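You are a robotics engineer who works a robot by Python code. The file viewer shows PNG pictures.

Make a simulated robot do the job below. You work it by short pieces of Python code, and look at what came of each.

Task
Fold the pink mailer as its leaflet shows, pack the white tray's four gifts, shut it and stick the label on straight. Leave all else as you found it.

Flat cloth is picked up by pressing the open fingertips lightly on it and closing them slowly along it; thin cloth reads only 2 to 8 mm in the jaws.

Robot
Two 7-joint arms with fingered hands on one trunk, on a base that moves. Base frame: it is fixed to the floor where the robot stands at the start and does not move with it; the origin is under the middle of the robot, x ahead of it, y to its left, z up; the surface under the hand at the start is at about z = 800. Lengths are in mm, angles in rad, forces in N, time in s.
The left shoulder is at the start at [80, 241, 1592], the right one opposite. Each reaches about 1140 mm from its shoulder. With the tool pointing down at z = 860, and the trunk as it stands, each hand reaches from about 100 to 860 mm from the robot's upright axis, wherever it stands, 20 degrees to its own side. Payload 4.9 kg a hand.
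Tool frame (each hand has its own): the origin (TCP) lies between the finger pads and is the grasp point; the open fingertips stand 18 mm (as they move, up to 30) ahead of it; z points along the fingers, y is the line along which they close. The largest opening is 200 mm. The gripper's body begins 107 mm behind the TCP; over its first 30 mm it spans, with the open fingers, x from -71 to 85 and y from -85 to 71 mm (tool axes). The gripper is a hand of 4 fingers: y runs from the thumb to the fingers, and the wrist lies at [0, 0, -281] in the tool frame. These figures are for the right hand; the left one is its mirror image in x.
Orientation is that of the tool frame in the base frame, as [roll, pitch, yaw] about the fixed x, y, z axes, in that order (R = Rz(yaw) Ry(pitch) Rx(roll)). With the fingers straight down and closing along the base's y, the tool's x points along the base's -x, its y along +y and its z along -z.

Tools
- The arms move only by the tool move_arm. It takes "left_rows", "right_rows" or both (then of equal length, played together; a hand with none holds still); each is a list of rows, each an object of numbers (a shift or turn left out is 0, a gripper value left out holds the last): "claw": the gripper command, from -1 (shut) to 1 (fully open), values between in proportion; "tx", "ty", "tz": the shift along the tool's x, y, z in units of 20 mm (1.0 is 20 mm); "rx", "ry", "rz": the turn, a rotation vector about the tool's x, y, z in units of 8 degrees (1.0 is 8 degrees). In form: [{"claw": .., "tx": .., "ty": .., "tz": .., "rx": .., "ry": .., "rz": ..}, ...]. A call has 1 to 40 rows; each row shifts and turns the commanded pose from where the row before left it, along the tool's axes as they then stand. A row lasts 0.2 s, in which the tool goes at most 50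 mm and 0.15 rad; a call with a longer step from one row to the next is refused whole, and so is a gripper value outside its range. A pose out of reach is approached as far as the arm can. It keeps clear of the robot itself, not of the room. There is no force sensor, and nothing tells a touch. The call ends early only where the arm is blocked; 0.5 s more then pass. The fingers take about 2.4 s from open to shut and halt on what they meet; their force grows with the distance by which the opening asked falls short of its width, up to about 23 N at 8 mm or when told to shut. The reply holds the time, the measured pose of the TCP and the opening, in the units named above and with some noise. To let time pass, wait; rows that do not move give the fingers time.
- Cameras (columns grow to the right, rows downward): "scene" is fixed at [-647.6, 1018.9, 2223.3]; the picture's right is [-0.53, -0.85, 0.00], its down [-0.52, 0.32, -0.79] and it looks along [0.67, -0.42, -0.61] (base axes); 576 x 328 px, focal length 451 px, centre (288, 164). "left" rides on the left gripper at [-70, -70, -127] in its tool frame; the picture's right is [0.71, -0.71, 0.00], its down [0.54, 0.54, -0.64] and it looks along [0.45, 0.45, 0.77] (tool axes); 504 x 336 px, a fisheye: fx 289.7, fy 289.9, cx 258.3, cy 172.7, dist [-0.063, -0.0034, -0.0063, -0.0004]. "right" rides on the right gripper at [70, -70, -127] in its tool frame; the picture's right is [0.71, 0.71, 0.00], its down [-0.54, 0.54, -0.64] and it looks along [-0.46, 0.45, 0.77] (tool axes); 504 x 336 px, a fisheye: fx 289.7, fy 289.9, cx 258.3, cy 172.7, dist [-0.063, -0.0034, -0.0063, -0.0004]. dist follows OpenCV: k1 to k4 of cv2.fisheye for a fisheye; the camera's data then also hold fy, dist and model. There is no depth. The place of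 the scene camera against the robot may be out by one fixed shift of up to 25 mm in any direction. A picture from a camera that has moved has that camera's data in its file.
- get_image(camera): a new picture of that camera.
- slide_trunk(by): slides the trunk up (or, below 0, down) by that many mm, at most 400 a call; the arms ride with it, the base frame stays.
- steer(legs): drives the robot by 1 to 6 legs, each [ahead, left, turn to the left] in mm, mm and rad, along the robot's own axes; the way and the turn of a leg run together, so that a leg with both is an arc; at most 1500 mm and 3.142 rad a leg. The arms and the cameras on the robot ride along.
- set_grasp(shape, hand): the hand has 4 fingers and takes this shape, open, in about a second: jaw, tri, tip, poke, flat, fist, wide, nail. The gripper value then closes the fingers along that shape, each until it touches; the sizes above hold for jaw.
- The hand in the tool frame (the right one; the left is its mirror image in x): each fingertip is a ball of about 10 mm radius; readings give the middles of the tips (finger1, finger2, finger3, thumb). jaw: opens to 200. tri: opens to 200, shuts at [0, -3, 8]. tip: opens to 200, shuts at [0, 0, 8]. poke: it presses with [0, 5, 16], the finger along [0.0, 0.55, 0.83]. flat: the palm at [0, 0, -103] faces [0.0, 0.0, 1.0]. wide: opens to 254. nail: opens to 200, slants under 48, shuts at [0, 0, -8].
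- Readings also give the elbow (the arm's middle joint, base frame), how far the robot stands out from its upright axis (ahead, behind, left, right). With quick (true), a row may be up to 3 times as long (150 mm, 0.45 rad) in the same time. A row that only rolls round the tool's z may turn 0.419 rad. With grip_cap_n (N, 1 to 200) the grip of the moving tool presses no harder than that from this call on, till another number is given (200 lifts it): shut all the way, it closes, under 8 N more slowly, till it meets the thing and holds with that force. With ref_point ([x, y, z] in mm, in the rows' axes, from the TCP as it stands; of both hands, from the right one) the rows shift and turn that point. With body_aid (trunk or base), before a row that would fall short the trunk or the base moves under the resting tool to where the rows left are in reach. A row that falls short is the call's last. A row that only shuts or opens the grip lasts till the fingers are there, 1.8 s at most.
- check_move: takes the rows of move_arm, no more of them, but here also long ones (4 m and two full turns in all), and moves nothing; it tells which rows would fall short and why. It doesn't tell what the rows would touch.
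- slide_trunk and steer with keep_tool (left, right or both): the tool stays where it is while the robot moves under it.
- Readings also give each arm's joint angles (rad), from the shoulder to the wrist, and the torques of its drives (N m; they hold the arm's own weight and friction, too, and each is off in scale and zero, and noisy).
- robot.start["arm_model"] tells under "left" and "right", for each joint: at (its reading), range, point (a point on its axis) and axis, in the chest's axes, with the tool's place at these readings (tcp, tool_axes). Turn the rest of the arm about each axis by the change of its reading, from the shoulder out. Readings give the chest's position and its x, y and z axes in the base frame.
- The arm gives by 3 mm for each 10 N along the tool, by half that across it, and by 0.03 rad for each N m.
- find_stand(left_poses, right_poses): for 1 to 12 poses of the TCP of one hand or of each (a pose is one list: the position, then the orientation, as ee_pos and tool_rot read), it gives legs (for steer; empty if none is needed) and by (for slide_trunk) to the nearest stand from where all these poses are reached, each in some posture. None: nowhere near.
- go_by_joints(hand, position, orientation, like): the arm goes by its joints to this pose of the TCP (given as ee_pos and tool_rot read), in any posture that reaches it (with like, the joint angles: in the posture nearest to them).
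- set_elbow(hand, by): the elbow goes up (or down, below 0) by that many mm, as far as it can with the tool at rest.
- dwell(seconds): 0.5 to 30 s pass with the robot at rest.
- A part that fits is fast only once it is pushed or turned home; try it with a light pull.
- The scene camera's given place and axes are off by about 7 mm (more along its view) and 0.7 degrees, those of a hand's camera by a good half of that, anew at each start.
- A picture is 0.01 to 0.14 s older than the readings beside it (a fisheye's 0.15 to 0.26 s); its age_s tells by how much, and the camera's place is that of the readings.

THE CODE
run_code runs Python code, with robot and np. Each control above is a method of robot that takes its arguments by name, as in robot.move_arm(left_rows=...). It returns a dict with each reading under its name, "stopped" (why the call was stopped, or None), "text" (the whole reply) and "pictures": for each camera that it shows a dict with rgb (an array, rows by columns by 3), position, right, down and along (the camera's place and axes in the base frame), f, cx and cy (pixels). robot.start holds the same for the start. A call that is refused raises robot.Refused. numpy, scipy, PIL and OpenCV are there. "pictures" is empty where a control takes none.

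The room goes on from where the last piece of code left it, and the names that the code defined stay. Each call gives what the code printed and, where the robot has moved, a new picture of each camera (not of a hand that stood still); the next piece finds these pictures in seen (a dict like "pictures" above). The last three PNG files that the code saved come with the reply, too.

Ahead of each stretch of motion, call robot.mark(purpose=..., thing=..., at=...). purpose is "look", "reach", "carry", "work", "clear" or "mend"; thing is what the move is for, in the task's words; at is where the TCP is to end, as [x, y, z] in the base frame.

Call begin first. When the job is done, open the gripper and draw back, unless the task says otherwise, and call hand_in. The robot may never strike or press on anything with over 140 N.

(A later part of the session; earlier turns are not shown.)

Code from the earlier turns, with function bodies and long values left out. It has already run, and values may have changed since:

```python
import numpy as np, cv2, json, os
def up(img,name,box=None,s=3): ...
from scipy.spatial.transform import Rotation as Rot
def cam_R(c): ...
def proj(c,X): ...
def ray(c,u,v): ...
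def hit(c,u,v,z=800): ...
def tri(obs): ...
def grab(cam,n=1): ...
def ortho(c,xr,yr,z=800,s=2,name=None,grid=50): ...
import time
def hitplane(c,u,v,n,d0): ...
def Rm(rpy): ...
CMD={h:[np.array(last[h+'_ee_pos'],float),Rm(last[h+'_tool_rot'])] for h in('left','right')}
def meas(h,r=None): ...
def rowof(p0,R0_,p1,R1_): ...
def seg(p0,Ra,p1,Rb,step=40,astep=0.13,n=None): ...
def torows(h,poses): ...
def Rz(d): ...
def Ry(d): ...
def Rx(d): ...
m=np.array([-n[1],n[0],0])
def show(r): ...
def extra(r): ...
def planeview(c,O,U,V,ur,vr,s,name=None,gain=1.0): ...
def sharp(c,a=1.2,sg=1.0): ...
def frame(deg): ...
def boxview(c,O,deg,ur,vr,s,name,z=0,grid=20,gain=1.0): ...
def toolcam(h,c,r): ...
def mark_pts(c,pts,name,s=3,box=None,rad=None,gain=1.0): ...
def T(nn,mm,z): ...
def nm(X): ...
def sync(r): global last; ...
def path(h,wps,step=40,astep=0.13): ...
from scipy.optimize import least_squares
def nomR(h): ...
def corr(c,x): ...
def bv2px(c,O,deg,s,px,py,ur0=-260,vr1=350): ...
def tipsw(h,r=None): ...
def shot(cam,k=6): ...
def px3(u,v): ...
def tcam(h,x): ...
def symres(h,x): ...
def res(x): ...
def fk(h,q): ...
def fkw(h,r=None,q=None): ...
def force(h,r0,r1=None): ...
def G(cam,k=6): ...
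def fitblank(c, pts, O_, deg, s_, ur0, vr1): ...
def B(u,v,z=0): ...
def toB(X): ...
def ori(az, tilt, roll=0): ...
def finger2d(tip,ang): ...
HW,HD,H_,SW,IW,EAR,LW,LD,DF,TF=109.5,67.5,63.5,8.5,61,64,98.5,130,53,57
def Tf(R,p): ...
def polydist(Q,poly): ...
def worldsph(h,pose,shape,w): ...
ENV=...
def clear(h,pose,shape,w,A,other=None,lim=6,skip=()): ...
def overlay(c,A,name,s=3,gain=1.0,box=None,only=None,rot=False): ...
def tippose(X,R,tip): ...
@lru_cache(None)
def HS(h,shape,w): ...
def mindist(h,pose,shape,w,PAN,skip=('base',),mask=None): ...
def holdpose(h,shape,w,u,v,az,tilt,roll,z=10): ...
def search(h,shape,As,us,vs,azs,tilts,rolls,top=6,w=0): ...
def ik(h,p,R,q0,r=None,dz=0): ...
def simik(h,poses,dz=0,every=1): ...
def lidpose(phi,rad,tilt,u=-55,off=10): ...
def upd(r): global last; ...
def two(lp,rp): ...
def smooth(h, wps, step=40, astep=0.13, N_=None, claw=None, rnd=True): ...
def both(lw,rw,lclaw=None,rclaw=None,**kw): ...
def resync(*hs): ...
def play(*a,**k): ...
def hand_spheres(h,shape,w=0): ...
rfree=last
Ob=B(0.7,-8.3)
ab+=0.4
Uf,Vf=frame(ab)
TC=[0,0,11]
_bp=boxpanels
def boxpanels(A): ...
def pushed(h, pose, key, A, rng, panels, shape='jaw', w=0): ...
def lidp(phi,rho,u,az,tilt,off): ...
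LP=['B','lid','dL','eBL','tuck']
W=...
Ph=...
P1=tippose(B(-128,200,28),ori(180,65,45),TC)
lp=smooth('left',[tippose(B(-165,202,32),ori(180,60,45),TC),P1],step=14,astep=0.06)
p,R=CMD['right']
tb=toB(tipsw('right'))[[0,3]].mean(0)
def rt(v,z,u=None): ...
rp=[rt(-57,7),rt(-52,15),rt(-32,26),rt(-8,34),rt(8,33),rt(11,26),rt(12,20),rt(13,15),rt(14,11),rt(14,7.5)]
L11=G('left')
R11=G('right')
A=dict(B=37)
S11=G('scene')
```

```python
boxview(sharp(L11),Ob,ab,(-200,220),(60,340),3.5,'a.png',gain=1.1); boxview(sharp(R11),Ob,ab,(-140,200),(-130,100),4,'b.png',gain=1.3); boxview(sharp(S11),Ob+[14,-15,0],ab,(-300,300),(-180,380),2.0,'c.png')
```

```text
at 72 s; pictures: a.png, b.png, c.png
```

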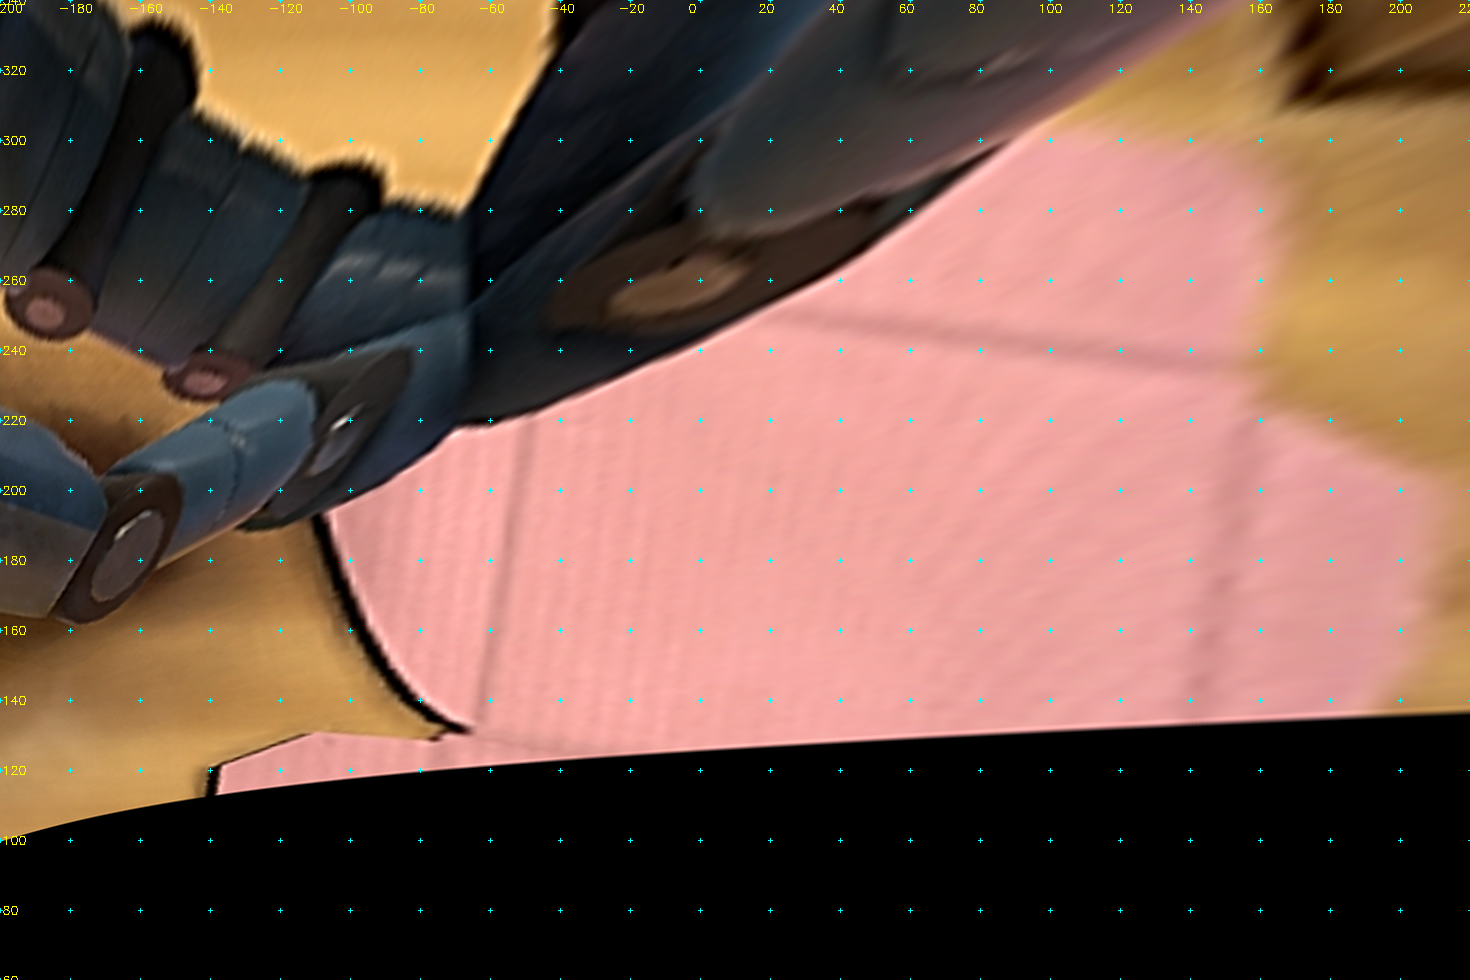

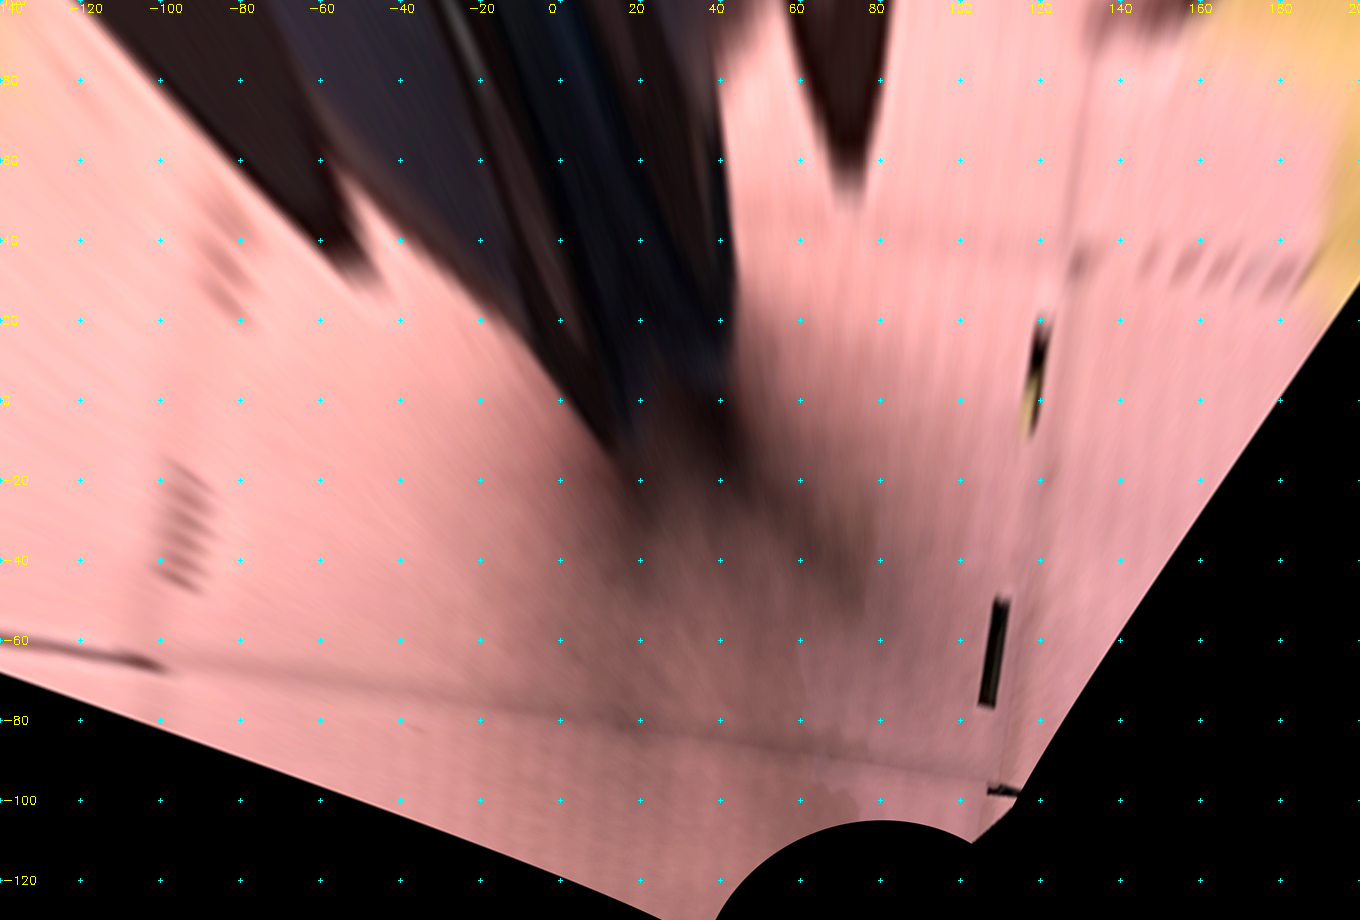

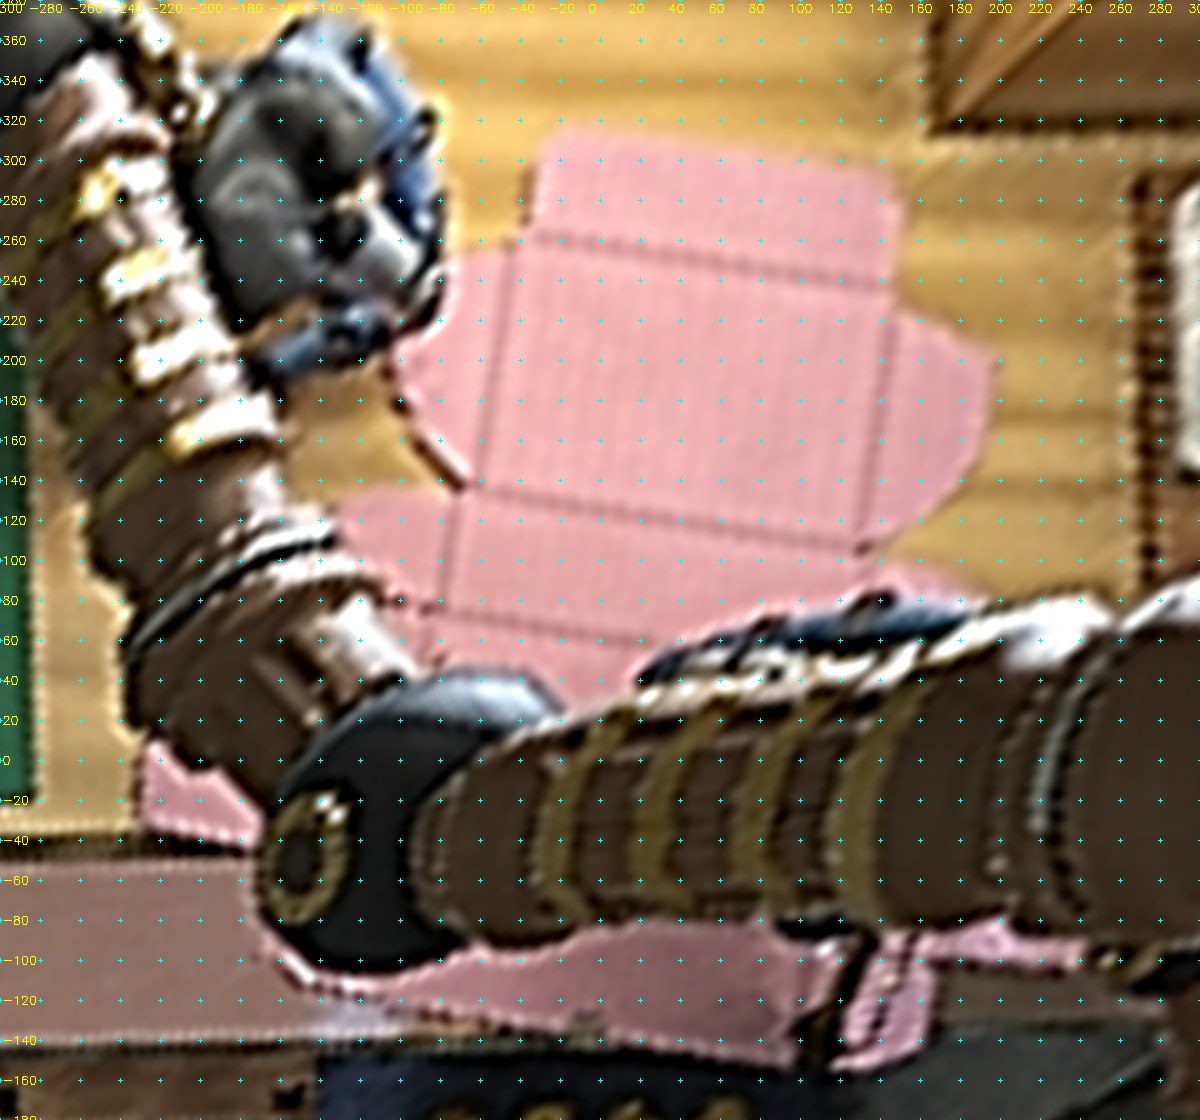

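```python
def fitpts(pts):
    global Ob,ab,Uf,Vf
    Ob,ab=fitblank(None,{k:(v[0],-v[1]) for k,v in pts.items()},Ob,ab,1,0,0); Uf,Vf=frame(ab); print(nm(Ob),round(ab,2))
fitpts({(102.4,-35.3):(109,-63),(102.4,35.3):(119,6),(-106,-68.6):(-101,-66.5),(106,-68.6):(107,-97.5),(-98.5,131.7):(-66,131.5),(-98.5,220):(-51,219)})
NE=547.
def tipM(deg):
    Wm=np.array([Uf,Vf,[0,0,1]]).T; pv=toB(T(NE,-37,800.7)); Rr=Wm.T@Rot.from_rotvec(-m*np.radians(deg)).as_matrix()@Wm; return Tf(Rr,pv-Rr@pv)
def boxpanels(A):
    out=_bp(A)
    if A.get('tip'):
        M=tipM(A['tip']); out={k:(M@v[0],v[1]) for k,v in out.items()}
    return out
def panelpose(A,k,x,y,z=0):
    M=boxpanels(A)[k][0]; Wm=np.array([Uf,Vf,[0,0,1]]).T; return Ob+Wm@(M[:3,3]+M[:3,:3]@[x,y,z]),Wm@M[:3,:3]
def forkpose(A,u,rho,tilt=84,dz=0):
    X,Rp=panelpose(A,'lid',u,rho-H_,-1+dz); return tippose(X,Rp@Rz(-ab)@ori(180,tilt,45),[0,0,8])
A=dict(tip=19); F1=forkpose(A,-122,138); F0=forkpose(A,-185,138)
print(toB(F1[0]).round(),nm(F1[0]),clear('left',F1,'jaw',50,A,lim=20)); simik('left',[F0,F1])
tb=toB(tipsw('right'))[[0,3]].mean(0); p,R=CMD['right']; print(tb)
X,Rp=panelpose(A,'base',10,-55,10.4); Xf=panelpose({},'base',10,-55,10.4)[0]; print(toB(X),toB(Xf),nm(Xf)[0]-NE)
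def rtb(b): return (p+B(*b)-B(*tb)+[0,0,3.8-0.8],R)
Xb=toB(X);Xfb=toB(Xf)
rp=[rtb(tb+[0,0,7]),rtb(tb+[0,-20,10]),rtb([Xb[0],-35,20]),rtb([Xb[0],Xfb[1],15])]+[rtb(Xfb+(Xb-Xfb)*f) for f in np.linspace(0,1,8)]
lp=smooth('left',[(CMD['left'][0]-Uf*32+[0,0,25],CMD['left'][1]),F0],N_=9,claw=-0.5)
for i,a in enumerate(lp): print(i,clear('left',a,'jaw',min(50,10*i),dict(tip=max(0,(i-4)*19/7)),lim=12)[:2])
print(robot.check_move(left_rows=torows('left',lp+[F1]))['text'])
```

```text
resid [[0.0, 0.7], [-0.4, -0.2], [1.1, -0.8], [-0.6, -0.4], [-1.0, 0.2], [0.9, 0.4]]
[564.  -50.4 803. ] 5.93
[-120.  199.   80.] [779.9  36.4 883.1] [('wall', 'wrist', -11), ('tuck', 'palm', -2), ('lid', 'f3tip', 13), ('dL', 'thtip', 13), ('dL', 'f3tip', 13), ('lid', 'f2tip', 14), ('dL', 'f1tip', 14), ('dL', 'f2tip', 14), ('lid', 'f3d', 15), ('dL', 'thd', 15), ('dL', 'f3d', 15), ('lid', 'f2d', 16), ('tuck', 'f3p', 16), ('dL', 'f1d', 16), ('dL', 'f2d', 17), ('lid', 'f3m', 19), ('dL', 'thm', 20)]
0 [ 0.05  1.   -0.85  0.47  0.89 -2.01 -2.08] 19.0 22.9 elbow [ 591.  118. 1261.] wrist [ 967.   67. 1093.]
1 [ 0.01  1.03 -1.03  0.47  1.16 -2.01 -1.96] 27.1 20.5 elbow [ 586.   89. 1261.] wrist [ 957.   13. 1093.]
[ 6.77357865 29.20580612 11.52073713]
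[ 10.31804897 -56.9919983   -2.94551553] [ 10.  -55.   10.4] -38.89999999999998
0 []
1 []
2 []
3 [('glue', 'palm', 6)]
4 [('glue', 'palm', -8)]
5 [('glue', 'palm', -9)]
6 [('glue', 'palm', -10)]
7 [('glue', 'palm', -11)]
8 [('glue', 'palm', -3)]
9 [('wall', 'wrist', 6), ('glue', 'palm', 10)]
10 [('wall', 'wrist', -7)]
11 [('wall', 'wrist', -16)]
12 [('wall', 'wrist', -21), ('dL', 'f2tip', 9)]
13 [('wall', 'wrist', -23), ('dL', 'f2d', -2)]
14 [('wall', 'wrist', -21), ('dL', 'f2m', -13)]
left hand would fall short: row 6, 7, 8, 9, 10, 11, 12, 13, 14, 15, 16 (row 6: the arm is stretched; short by 2.0 mm and 0.087 rad; no clear posture reaches the last pose from here; it does with the base 100.0 mm ahead and 0.0 to the left and the trunk moved by -300.0; with body_aid the robot looks for a place from which the rows are in reach)
left fingertips at the last pose, as now bent (base frame): [[733.0, 242.0, 886.0], [734.0, 230.0, 885.0], [739.0, 231.0, 873.0], [739.0, 244.0, 874.0]]
at 72 s; pictures: scene
```

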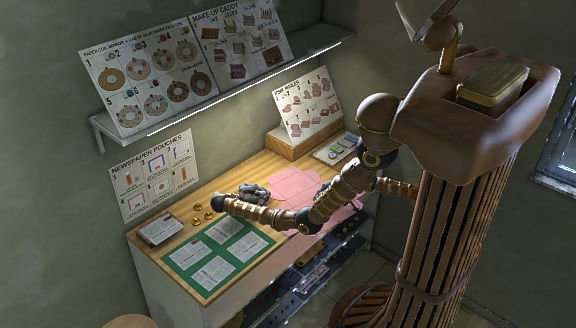

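```python
def forkpose(A,u,rho,tilt=84,dz=0,az=180):
    X,Rp=panelpose(A,'lid',u,rho-H_,-1+dz); return tippose(X,Rp@Rz(90-ab)@ori(az,tilt,45),[0,0,8])
A=dict(tip=19); F1=forkpose(A,-122,138,az=188); F0=forkpose(A,-185,138,az=188)
print(toB(F1[0]).round(),nm(F1[0]),clear('left',F1,'jaw',50,A,lim=20)); simik('left',[F0,F1])
lp=smooth('left',[(CMD['left'][0]-Uf*20+[0,0,25],CMD['left'][1]),F0],N_=12,claw=-0.5)
for i,a in enumerate(lp): print(i,clear('left',a,'jaw',min(50,10*i),dict(tip=max(0,(i-4)*19/7)),lim=12)[:2])
print(robot.check_move(left_rows=torows('left',lp+seg(*F0,*F1,25)))['text'])
```

```text
[-128.  191.   78.] [772.6  45.6 880.6] [('iL', 'cam', 4), ('table', 'thp', 9), ('dL', 'thtip', 13), ('dL', 'f3tip', 13), ('dL', 'f1tip', 14), ('dL', 'f2tip', 14), ('dL', 'thd', 15), ('dL', 'f3d', 15), ('dL', 'f2d', 16), ('dL', 'f1d', 16), ('lid', 'f1tip', 19), ('dL', 'f3m', 19), ('dL', 'thm', 20)]
0 [ 0.31  0.46  0.05  0.88  1.36 -1.87 -1.4 ] 0.0 0.0 elbow [ 406.  253. 1055.] wrist [774. 386. 918.]
1 [ 0.22  0.38  0.05  0.99  1.4  -1.78 -1.35] 0.0 0.0 elbow [ 381.  224. 1038.] wrist [765. 323. 914.]
0 []
1 []
2 []
3 []
4 []
5 []
6 []
7 []
8 []
9 []
10 []
11 []
every row is in reach
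left fingertips at the last pose, as now bent (base frame): [[730.0, 233.0, 884.0], [742.0, 235.0, 888.0], [746.0, 237.0, 876.0], [733.0, 235.0, 871.0]]
at 72 s; pictures: scene
```

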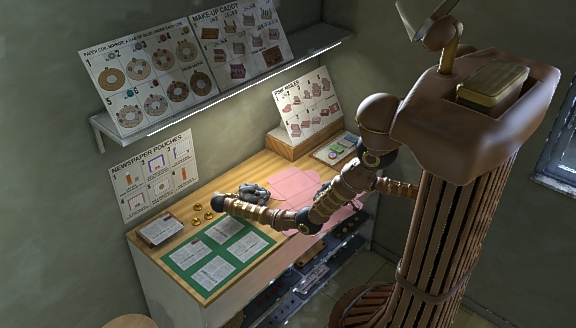

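```python
def forkpose(A,u,rho,tilt=81,dz=0,az=180):
    X,Rp=panelpose(A,'lid',u,rho-H_,-1+dz); return tippose(X,Rp@Rz(90-ab)@ori(az,tilt,135),[0,0,8])
F1=forkpose(A,-122,138,az=186); F0=forkpose(A,-180,138,az=186)
print(clear('left',F1,'jaw',50,A,lim=16))
lp=smooth('left',[(CMD['left'][0]-Uf*20+[0,0,35],CMD['left'][1]@Rz(-25)),F0],N_=12,claw=-0.5,astep=0.14)
for i,a in enumerate(lp):
    c=clear('left',a,'jaw',min(50,10*i),dict(tip=min(19,max(0,(i-4)*19/7))),lim=12)[:2]
    if c: print(i,c)
txt=robot.check_move(left_rows=torows('left',lp+seg(*F0,*F1,25)))['text']; print(txt); assert 'every row' in txt
robot.mark(purpose='mend',thing='lid and back wall of the mailer',at=F0[0].round().tolist())
r=play(left=lp,right=rp); print(toB(tipsw('right')).round(1),toB(tipsw('left')).round(1))
L11=G('left');R11=G('right'); overlay(L11,A,'a.png',gain=1.1); overlay(R11,A,'b.png',rot=True,gain=1.3)
```

```text
[('dL', 'thtip', 13), ('dL', 'f1tip', 13), ('dL', 'f2tip', 13), ('dL', 'f3tip', 13), ('table', 'f3p', 13), ('dL', 'f2d', 14), ('dL', 'f3d', 14)]
every row is in reach
left fingertips at the last pose, as now bent (base frame): [[742.0, 235.0, 888.0], [745.0, 237.0, 876.0], [734.0, 235.0, 872.0], [729.0, 232.0, 884.0]]
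  >> left joints allow a turn about the tool's z of: [3.142, -2.793]
  >> right joints allow a turn about the tool's z of: [0.175, -3.491]
left [728.6 301.8 883.8] err [ 0.5  0.2 -0.3] [ 0.2  0.3 -0.1] w 50.0 jaw q [ 0.26  0.45  0.12  0.94  1.27 -1.88  0.2 ]
right [499.3  76.8 809.5] err [ 0.4 -0.8  0.2] [-0.1 -0.  -0. ] w 0.1 jaw q [-0.22 -0.64 -0.37  2.12 -0.48 -0.66 -0.45]
t 74.5 stopped None
[[  4.7 -60.2  -3.9]
 [  2.9 -52.1   5.9]
 [ 15.2 -46.    7.4]
 [ 17.4 -55.   -3.3]] [[-174.4  208.5  109.3]
 [-184.6  222.3   64.6]
 [-180.5  176.4   48.1]
 [-169.9  161.4   95. ]]
at 75 s; pictures: scene, right, left, a.png, b.png
```

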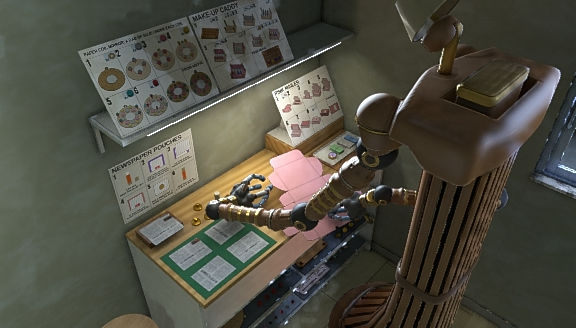

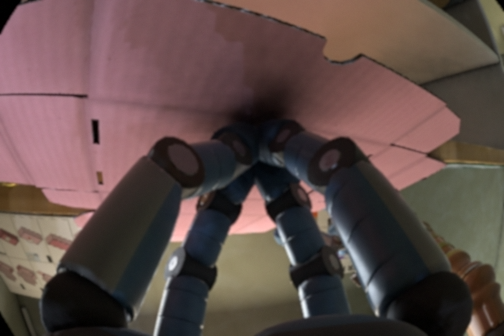

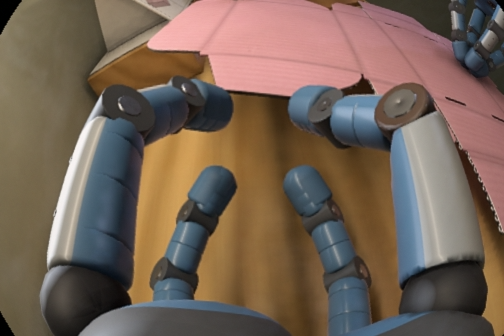

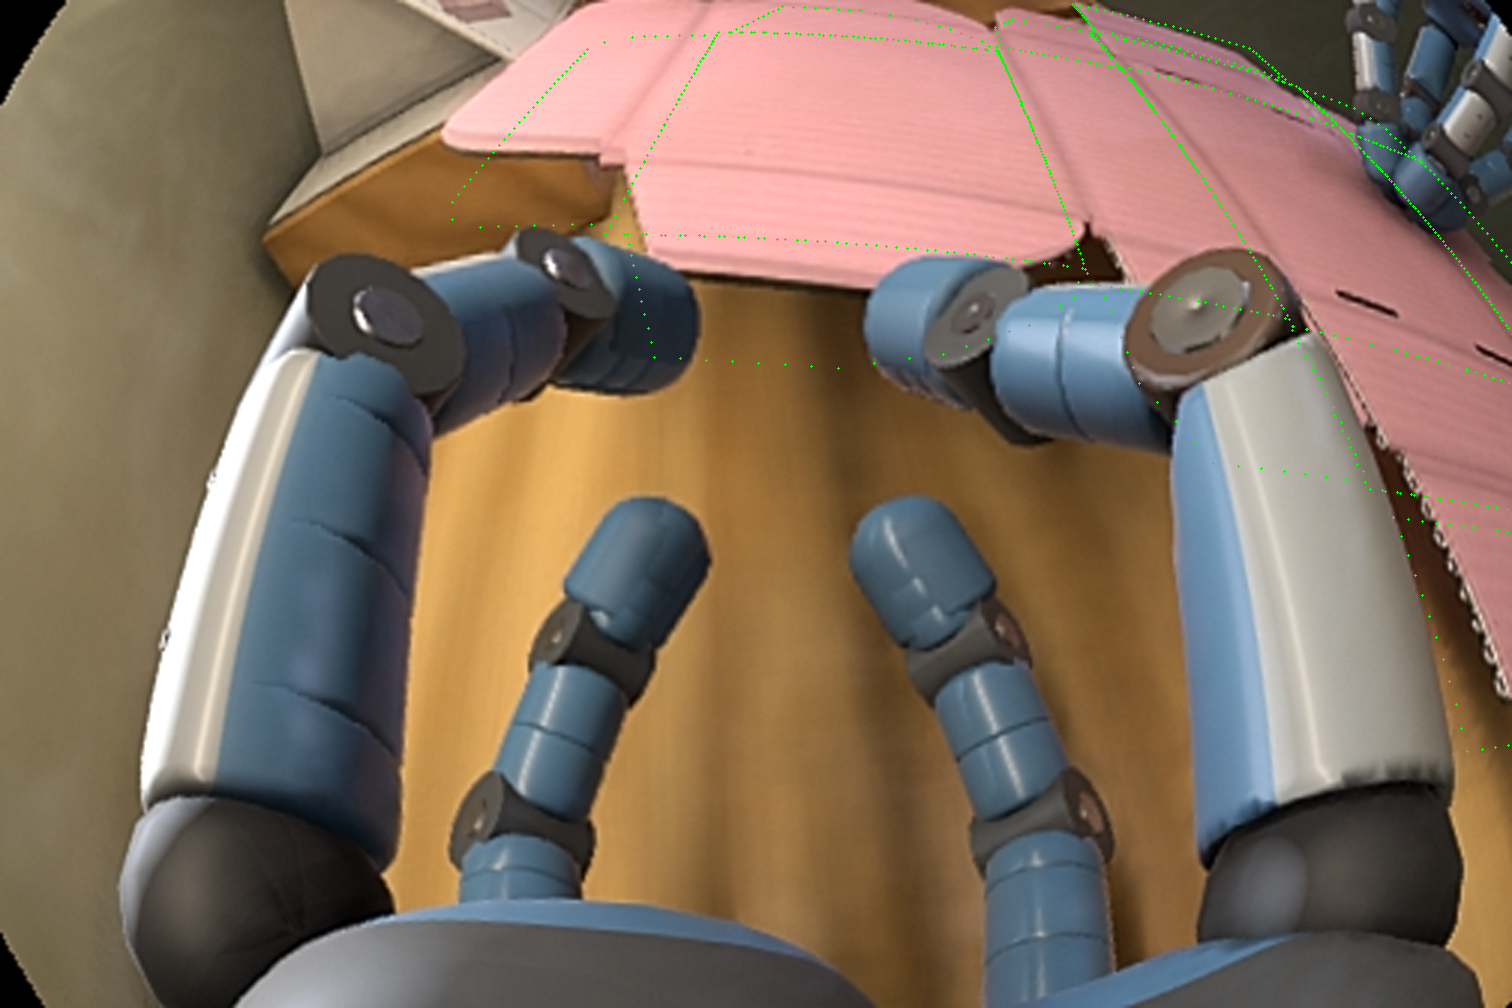

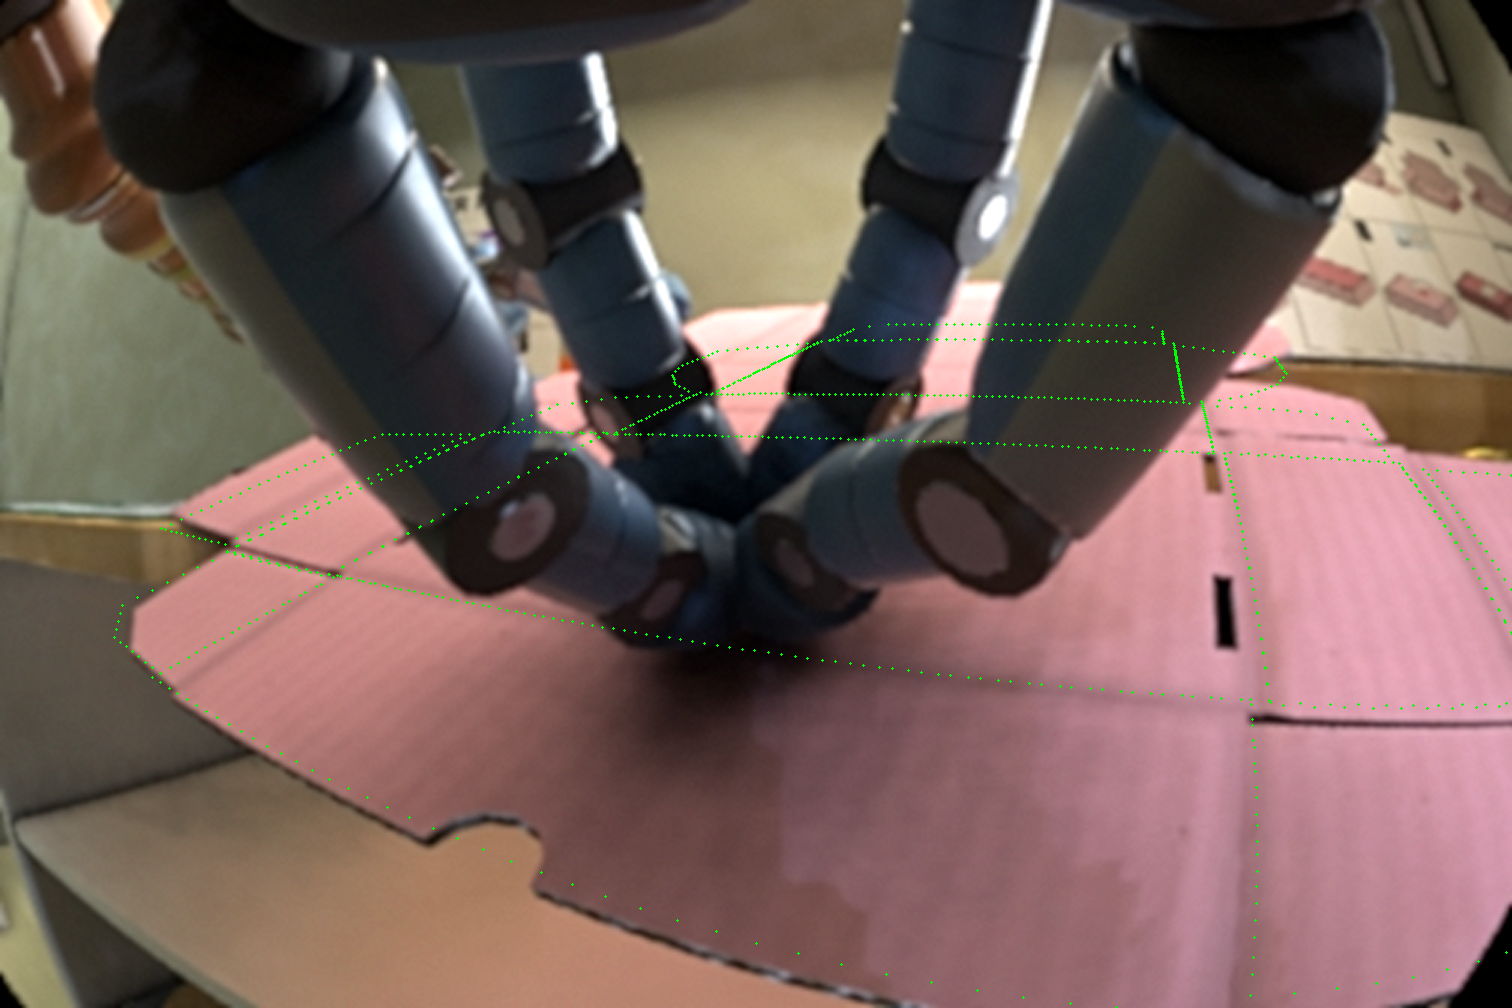

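```python
def fitbox(obs_,A,free,pose=True,apply=True,sig=(4,4,2)):
    global Ob,ab,Uf,Vf
    O_,a_=Ob.copy(),ab; U_,V_=frame(a_)
    def setp(x):
        global Ob,ab,Uf,Vf
        Ob=O_+U_*x[0]+V_*x[1]; ab=a_+x[2]; Uf,Vf=frame(ab); return {**A,**dict(zip(free,x[3:]))}
    def res(x):
        A2=setp(x); e=[]
        for c,(k,px_,py_),uv in obs_:
            X=panelpose(A2,k,px_,py_)[0]; e+=list((proj(c,X)-px3(*uv))*np.linalg.norm(X-c['position'])/c['f'])
        return np.r_[e,x[:3]/np.array(sig)*(1 if pose else 1000),(x[3:]-[A.get(k,0) for k in free])/30]
    s=least_squares(res,np.r_[0,0,0,[A.get(k,0) for k in free]].astype(float),diff_step=None); A2=setp(s.x)
    print('d',s.x[:3].round(1),{k:round(float(A2[k]),1) for k in free},'res',np.round(s.fun[:2*len(obs_)],1).tolist())
    if not apply: Ob,ab=O_,a_; Uf,Vf=frame(ab)
    print(nm(Ob),round(ab,2)); return A2
def rr(x,y): return (1511-x,1007-y)
A=fitbox([(L11,('lid',-98.5,1),(1088,226)),(L11,('lid',-151.5,105),(648,252)),(L11,('lid',-98.5,130),(603,163)),(L11,('lid',98.5,1),(995,22)),(L11,('base',-102.4,35.3),(1367,303)),
 (R11,('base',102.4,-35.3),rr(1226,611)),(R11,('base',102.4,35.3),rr(1213,473)),(R11,('base',106,-68.6),rr(1251,717)),(R11,('base',-106,-68.6),rr(342,574))],dict(tip=22),['tip','B'])
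overlay(L11,A,'a.png',gain=1.1)
```

```text
d [1.7 2.1 0.2] {'tip': 24.2, 'B': -0.4} res [-0.0, -1.4, -0.8, 2.6, -2.1, -2.7, -0.3, 2.9, 0.0, 2.3, -0.7, -1.0, -0.2, 0.0, -0.4, -1.3, -0.8, -3.1]
[565.8 -52.4 803. ] 6.12
at 75 s; pictures: a.png
```

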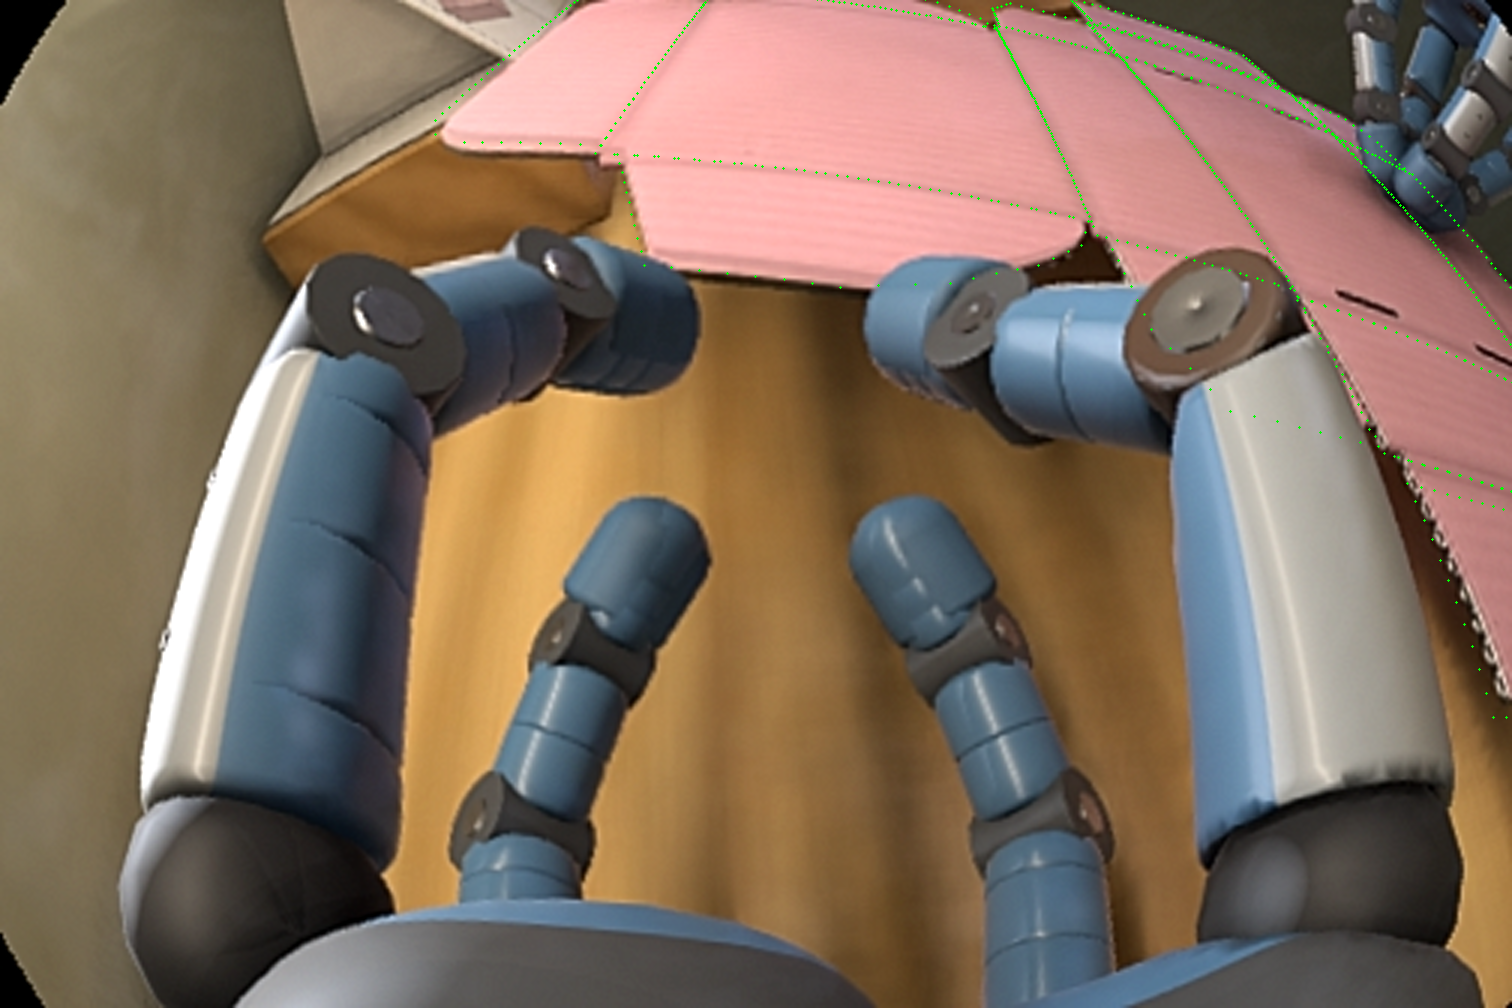

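```python
F1=forkpose(A,-118,138,tilt=89,az=182,dz=-1); F0=forkpose(A,-168,138,tilt=87,az=183,dz=-1)
lp=smooth('left',[F0,F1],step=18,astep=0.08)
for i,a in enumerate(lp): print(i,clear('left',a,'jaw',50,A,lim=10)[:2])
txt=robot.check_move(left_rows=torows('left',lp))['text']; assert 'every row' in txt
robot.mark(purpose='reach',thing='lid and back wall of the mailer',at=F1[0].round().tolist())
r=play(left=lp+[F1+(-1,)]); print(r['left_fingertips'])
time.sleep(1.0)
L11=G('left');R11=G('right'); overlay(L11,A,'a.png',gain=1.1); overlay(R11,A,'b.png',rot=True,gain=1.3)
```

```text
0 []
1 []
2 []
3 []
4 []
  >> left joints allow a turn about the tool's z of: [3.142, -2.793]
left [730.2 236.2 899.1] err [-0.3 -1.4  0.3] [0.3 0.1 0.4] w 5.8 jaw q [ 0.16  0.44  0.12  0.91  1.37 -1.9   0.12]
right [499.5  76.9 809.4] err [ 0.6 -0.7  0.1] [-0.1 -0.  -0. ] w 0.1 jaw q [-0.22 -0.64 -0.37  2.12 -0.48 -0.66 -0.45]
t 78.4 stopped None
[[-10.7, -0.6, 7.2], [0.9, 11.1, 7.7], [11.3, 1.1, 7.0], [-0.2, -11.7, 6.7]]
at 78 s; pictures: scene, left, a.png, b.png
```

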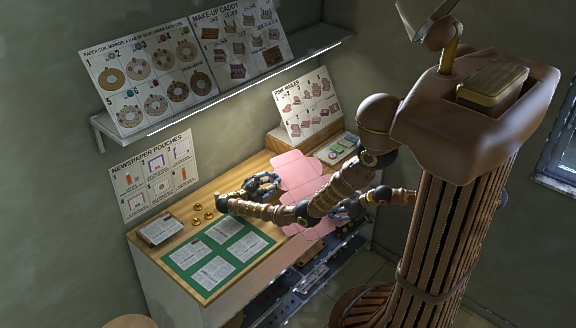

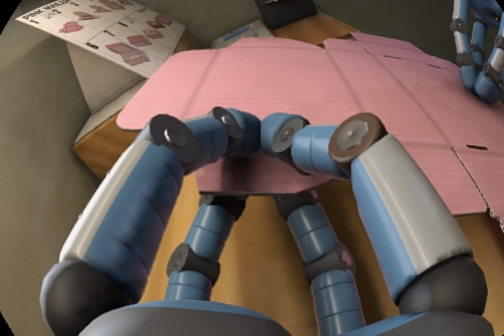

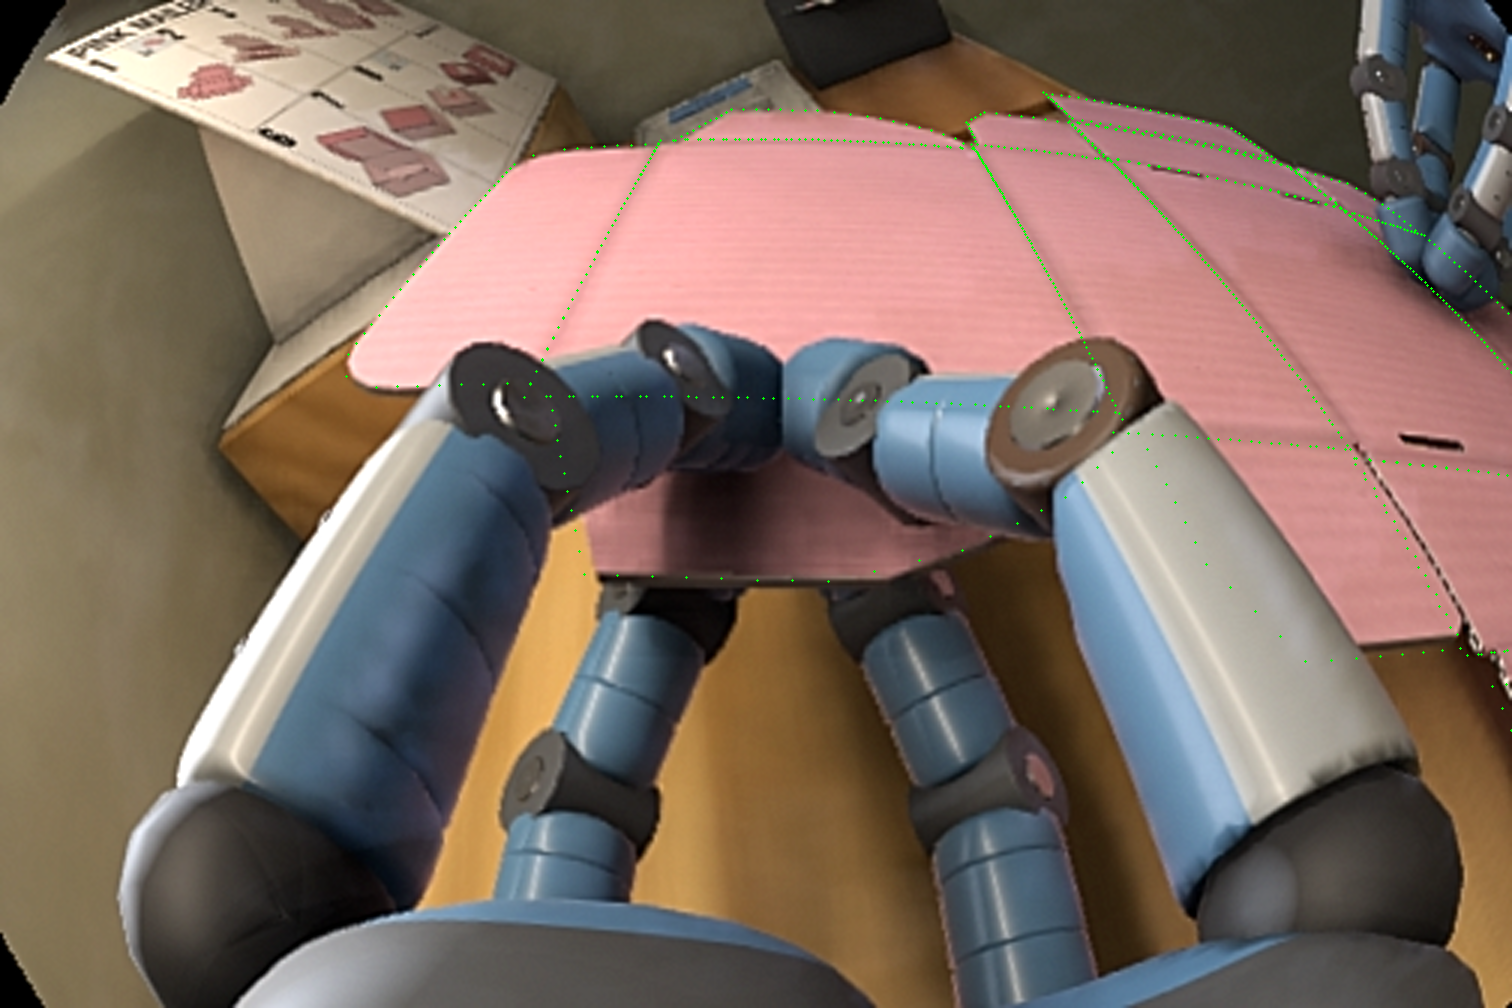

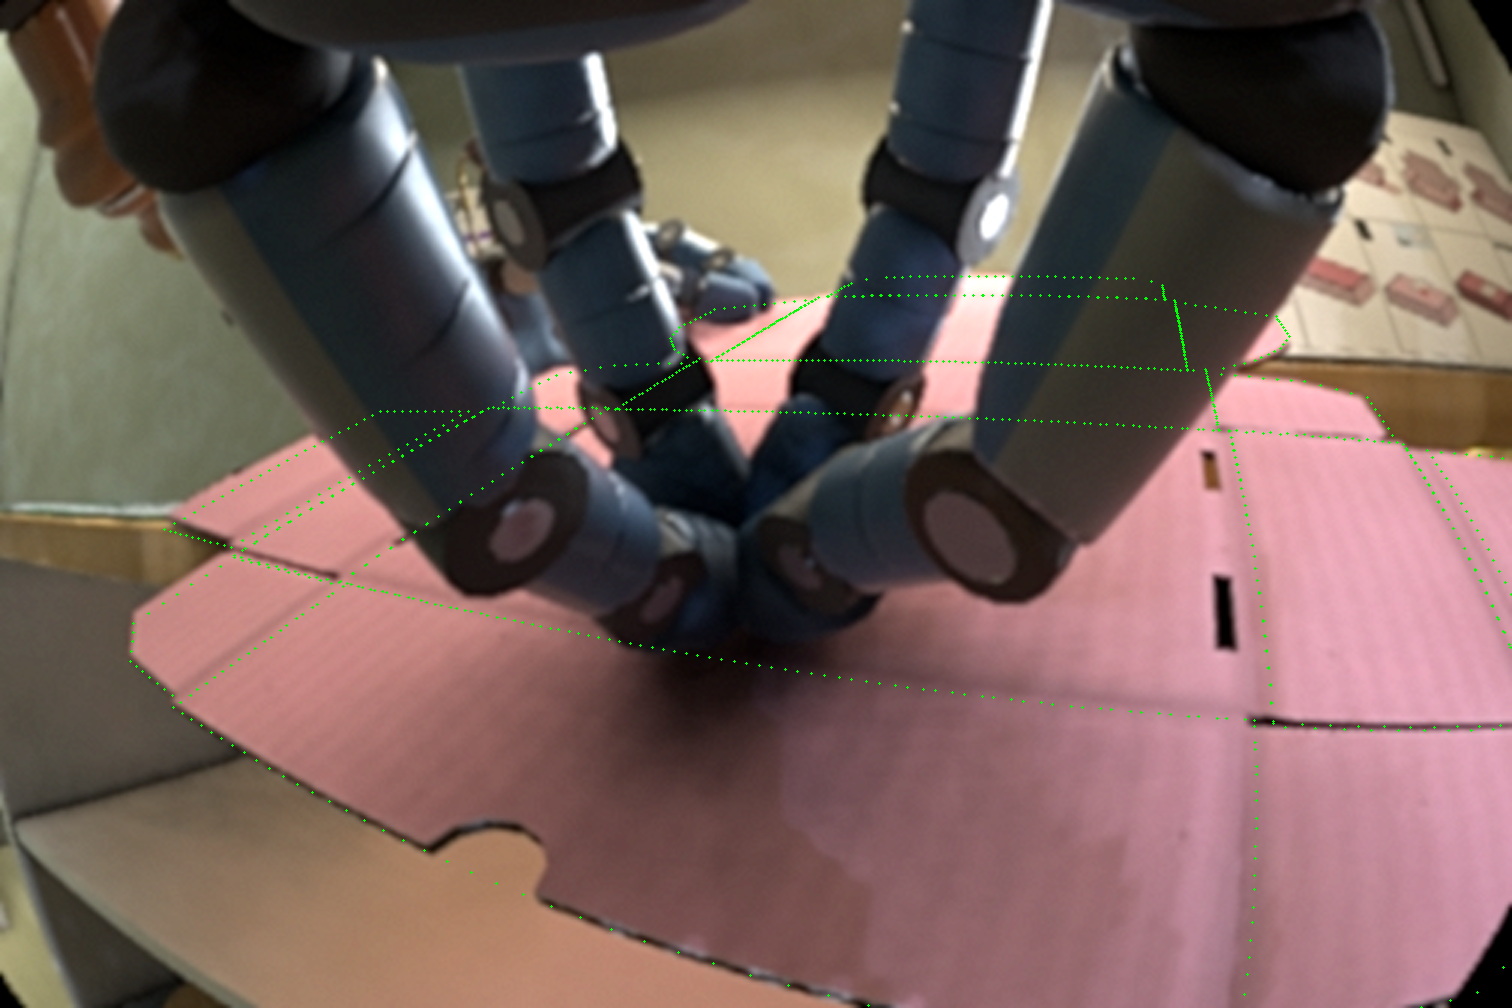

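```python
A=dict(tip=24.6,B=-0.4)
def relpose(h,A,k):
    X,Rp=panelpose(A,k,0,0); p,R=CMD[h]; return Rp.T@(p-X),Rp.T@R
def abspose(rel,A,k):
    X,Rp=panelpose(A,k,0,0); return X+Rp@rel[0],Rp@rel[1]
def setbox(O_,a_):
    global Ob,ab,Uf,Vf
    Ob=np.array(O_,float); ab=a_; Uf,Vf=frame(ab)
relL=relpose('left',A,'lid'); Os,as_=Ob.copy(),ab; Ot=T(584,-37,803)
p,R=CMD['right']; tw=tipsw('right')[[0,3]].mean(0); offR=meas('right')[0]-tw
lp=[];rp=[]
st=[(0,24.6,-.4,-57,5),(0,24.6,-.4,-52,14),(0.15,24,-.3,-42,16),(0.4,23,-.2,-25,16),(0.65,22,-.1,-8,14),(0.85,21,0,6,11),(1,20.5,0,12,6),(1,20,0,13,1),(1,16,7,13,0),(1,12,14,13,0),(1,8,21,13,0),(1,4,28,13,-0.5),(1,0,35,13,-1.5),(1,0,37,13,-2.7)]
for f,tp,bb,v_,z_ in st:
    setbox(Os+(Ot-Os)*f,as_+(15-as_)*f); A_=dict(tip=tp,B=bb)
    lp.append(abspose(relL,A_,'lid')); rp.append((panelpose(A_,'base',10+14*f,v_,10.8+z_)[0]+offR,R))
    c=[c for c in clear('left',lp[-1],'jaw',0,A_,lim=8) if c[0]!='dL']; c2=[c for c in clear('right',rp[-1],'jaw',0,A_,lim=2)]
    print(toB(lp[-1][0]).round(),toB(rp[-1][0]-offR).round(),c[:2],c2[:2])
txt=robot.check_move(left_rows=torows('left',lp),right_rows=torows('right',rp))['text']; assert 'every row' in txt
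robot.mark(purpose='work',thing='back wall of the mailer',at=lp[-1][0].round().tolist())
r=play(left=lp,right=rp); print(force('right',rfree),toB(tipsw('right')).round(1),r['left_fingertips'])
A=A_; L11=G('left');R11=G('right'); overlay(L11,A,'a.png',gain=1.1); overlay(R11,A,'b.png',rot=True,gain=1.3)
```

```text
[-123.  185.   96.] [ 11. -61.  -2.] [('lid', 'f1tip', 6), ('lid', 'thtip', 6)] []
[-123.  185.   96.] [ 11. -60.   8.] [('lid', 'f1tip', 6), ('lid', 'thtip', 6)] []
[-123.  185.   94.] [ 13. -52.  15.] [('lid', 'f1tip', 6), ('lid', 'thtip', 6)] []
[-124.  187.   91.] [ 17. -36.  24.] [('lid', 'f1tip', 6), ('lid', 'thtip', 6)] []
[-125.  188.   87.] [ 20. -20.  31.] [('lid', 'f1tip', 6), ('lid', 'thtip', 6)] []
[-126.  190.   83.] [22. -5. 34.] [('lid', 'f1tip', 6), ('lid', 'thtip', 6)] []
[-126.  190.   81.] [24.  2. 33.] [('lid', 'f1tip', 6), ('lid', 'thtip', 6)] []
[-126.  191.   79.] [24.  5. 28.] [('lid', 'f1tip', 6), ('lid', 'thtip', 6)] [('base', 'thtip', -1), ('base', 'f1tip', 1)]
[-126.  191.   79.] [24.  7. 24.] [('lid', 'f1tip', 6), ('lid', 'thtip', 6)] [('base', 'thtip', -2), ('base', 'f1tip', -1)]
[-126.  190.   79.] [24.  9. 21.] [('lid', 'f1tip', 6), ('lid', 'thtip', 6)] [('base', 'thtip', -2), ('base', 'f1tip', -1)]
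[-126.  188.   78.] [24. 11. 18.] [('lid', 'f1tip', 6), ('lid', 'thtip', 6)] [('base', 'f1tip', -1), ('base', 'thtip', -1)]
[-126.  186.   77.] [24. 12. 14.] [('lid', 'f1tip', 6), ('lid', 'thtip', 6)] [('base', 'thtip', -2), ('base', 'f1tip', -1)]
[-126.  182.   76.] [24. 13.  9.] [('lid', 'f1tip', 6), ('lid', 'thtip', 6)] [('base', 'f1tip', -3), ('base', 'thtip', -3)]
[-126.  180.   80.] [24. 13.  8.] [('lid', 'f1tip', 6), ('lid', 'thtip', 6)] [('base', 'thtip', -4), ('base', 'f1tip', -4)]
  >> left joints allow a turn about the tool's z of: [2.793, -3.142]
  >> right joints allow a turn about the tool's z of: [0.698, -3.316]
left [715.8 284.4 883.2] err [1.1 0.8 0.3] [ 0.2 -0.1 -0. ] w 5.0 jaw q [ 0.23  0.41  0.18  0.88  1.4  -1.88 -0.16]
right [587.6  93.8 824.1] err [-2.4  1.2  2.4] [ 0.1 -0.1  0.1] w 0.1 jaw q [-0.26 -0.46 -0.27  2.09 -0.3  -0.78 -0.55]
t 81.7 stopped None
[-6.8 -5.1 10.2] [[16.   9.6 11.6]
 [14.4 17.8 20.5]
 [27.2 22.1 22.1]
 [28.6 12.3 10.7]] [[-10.7, -0.6, 7.2], [0.9, 11.1, 7.7], [11.3, 1.1, 7.0], [-0.2, -11.7, 6.7]]
at 82 s; pictures: scene, right, left, a.png, b.png
```

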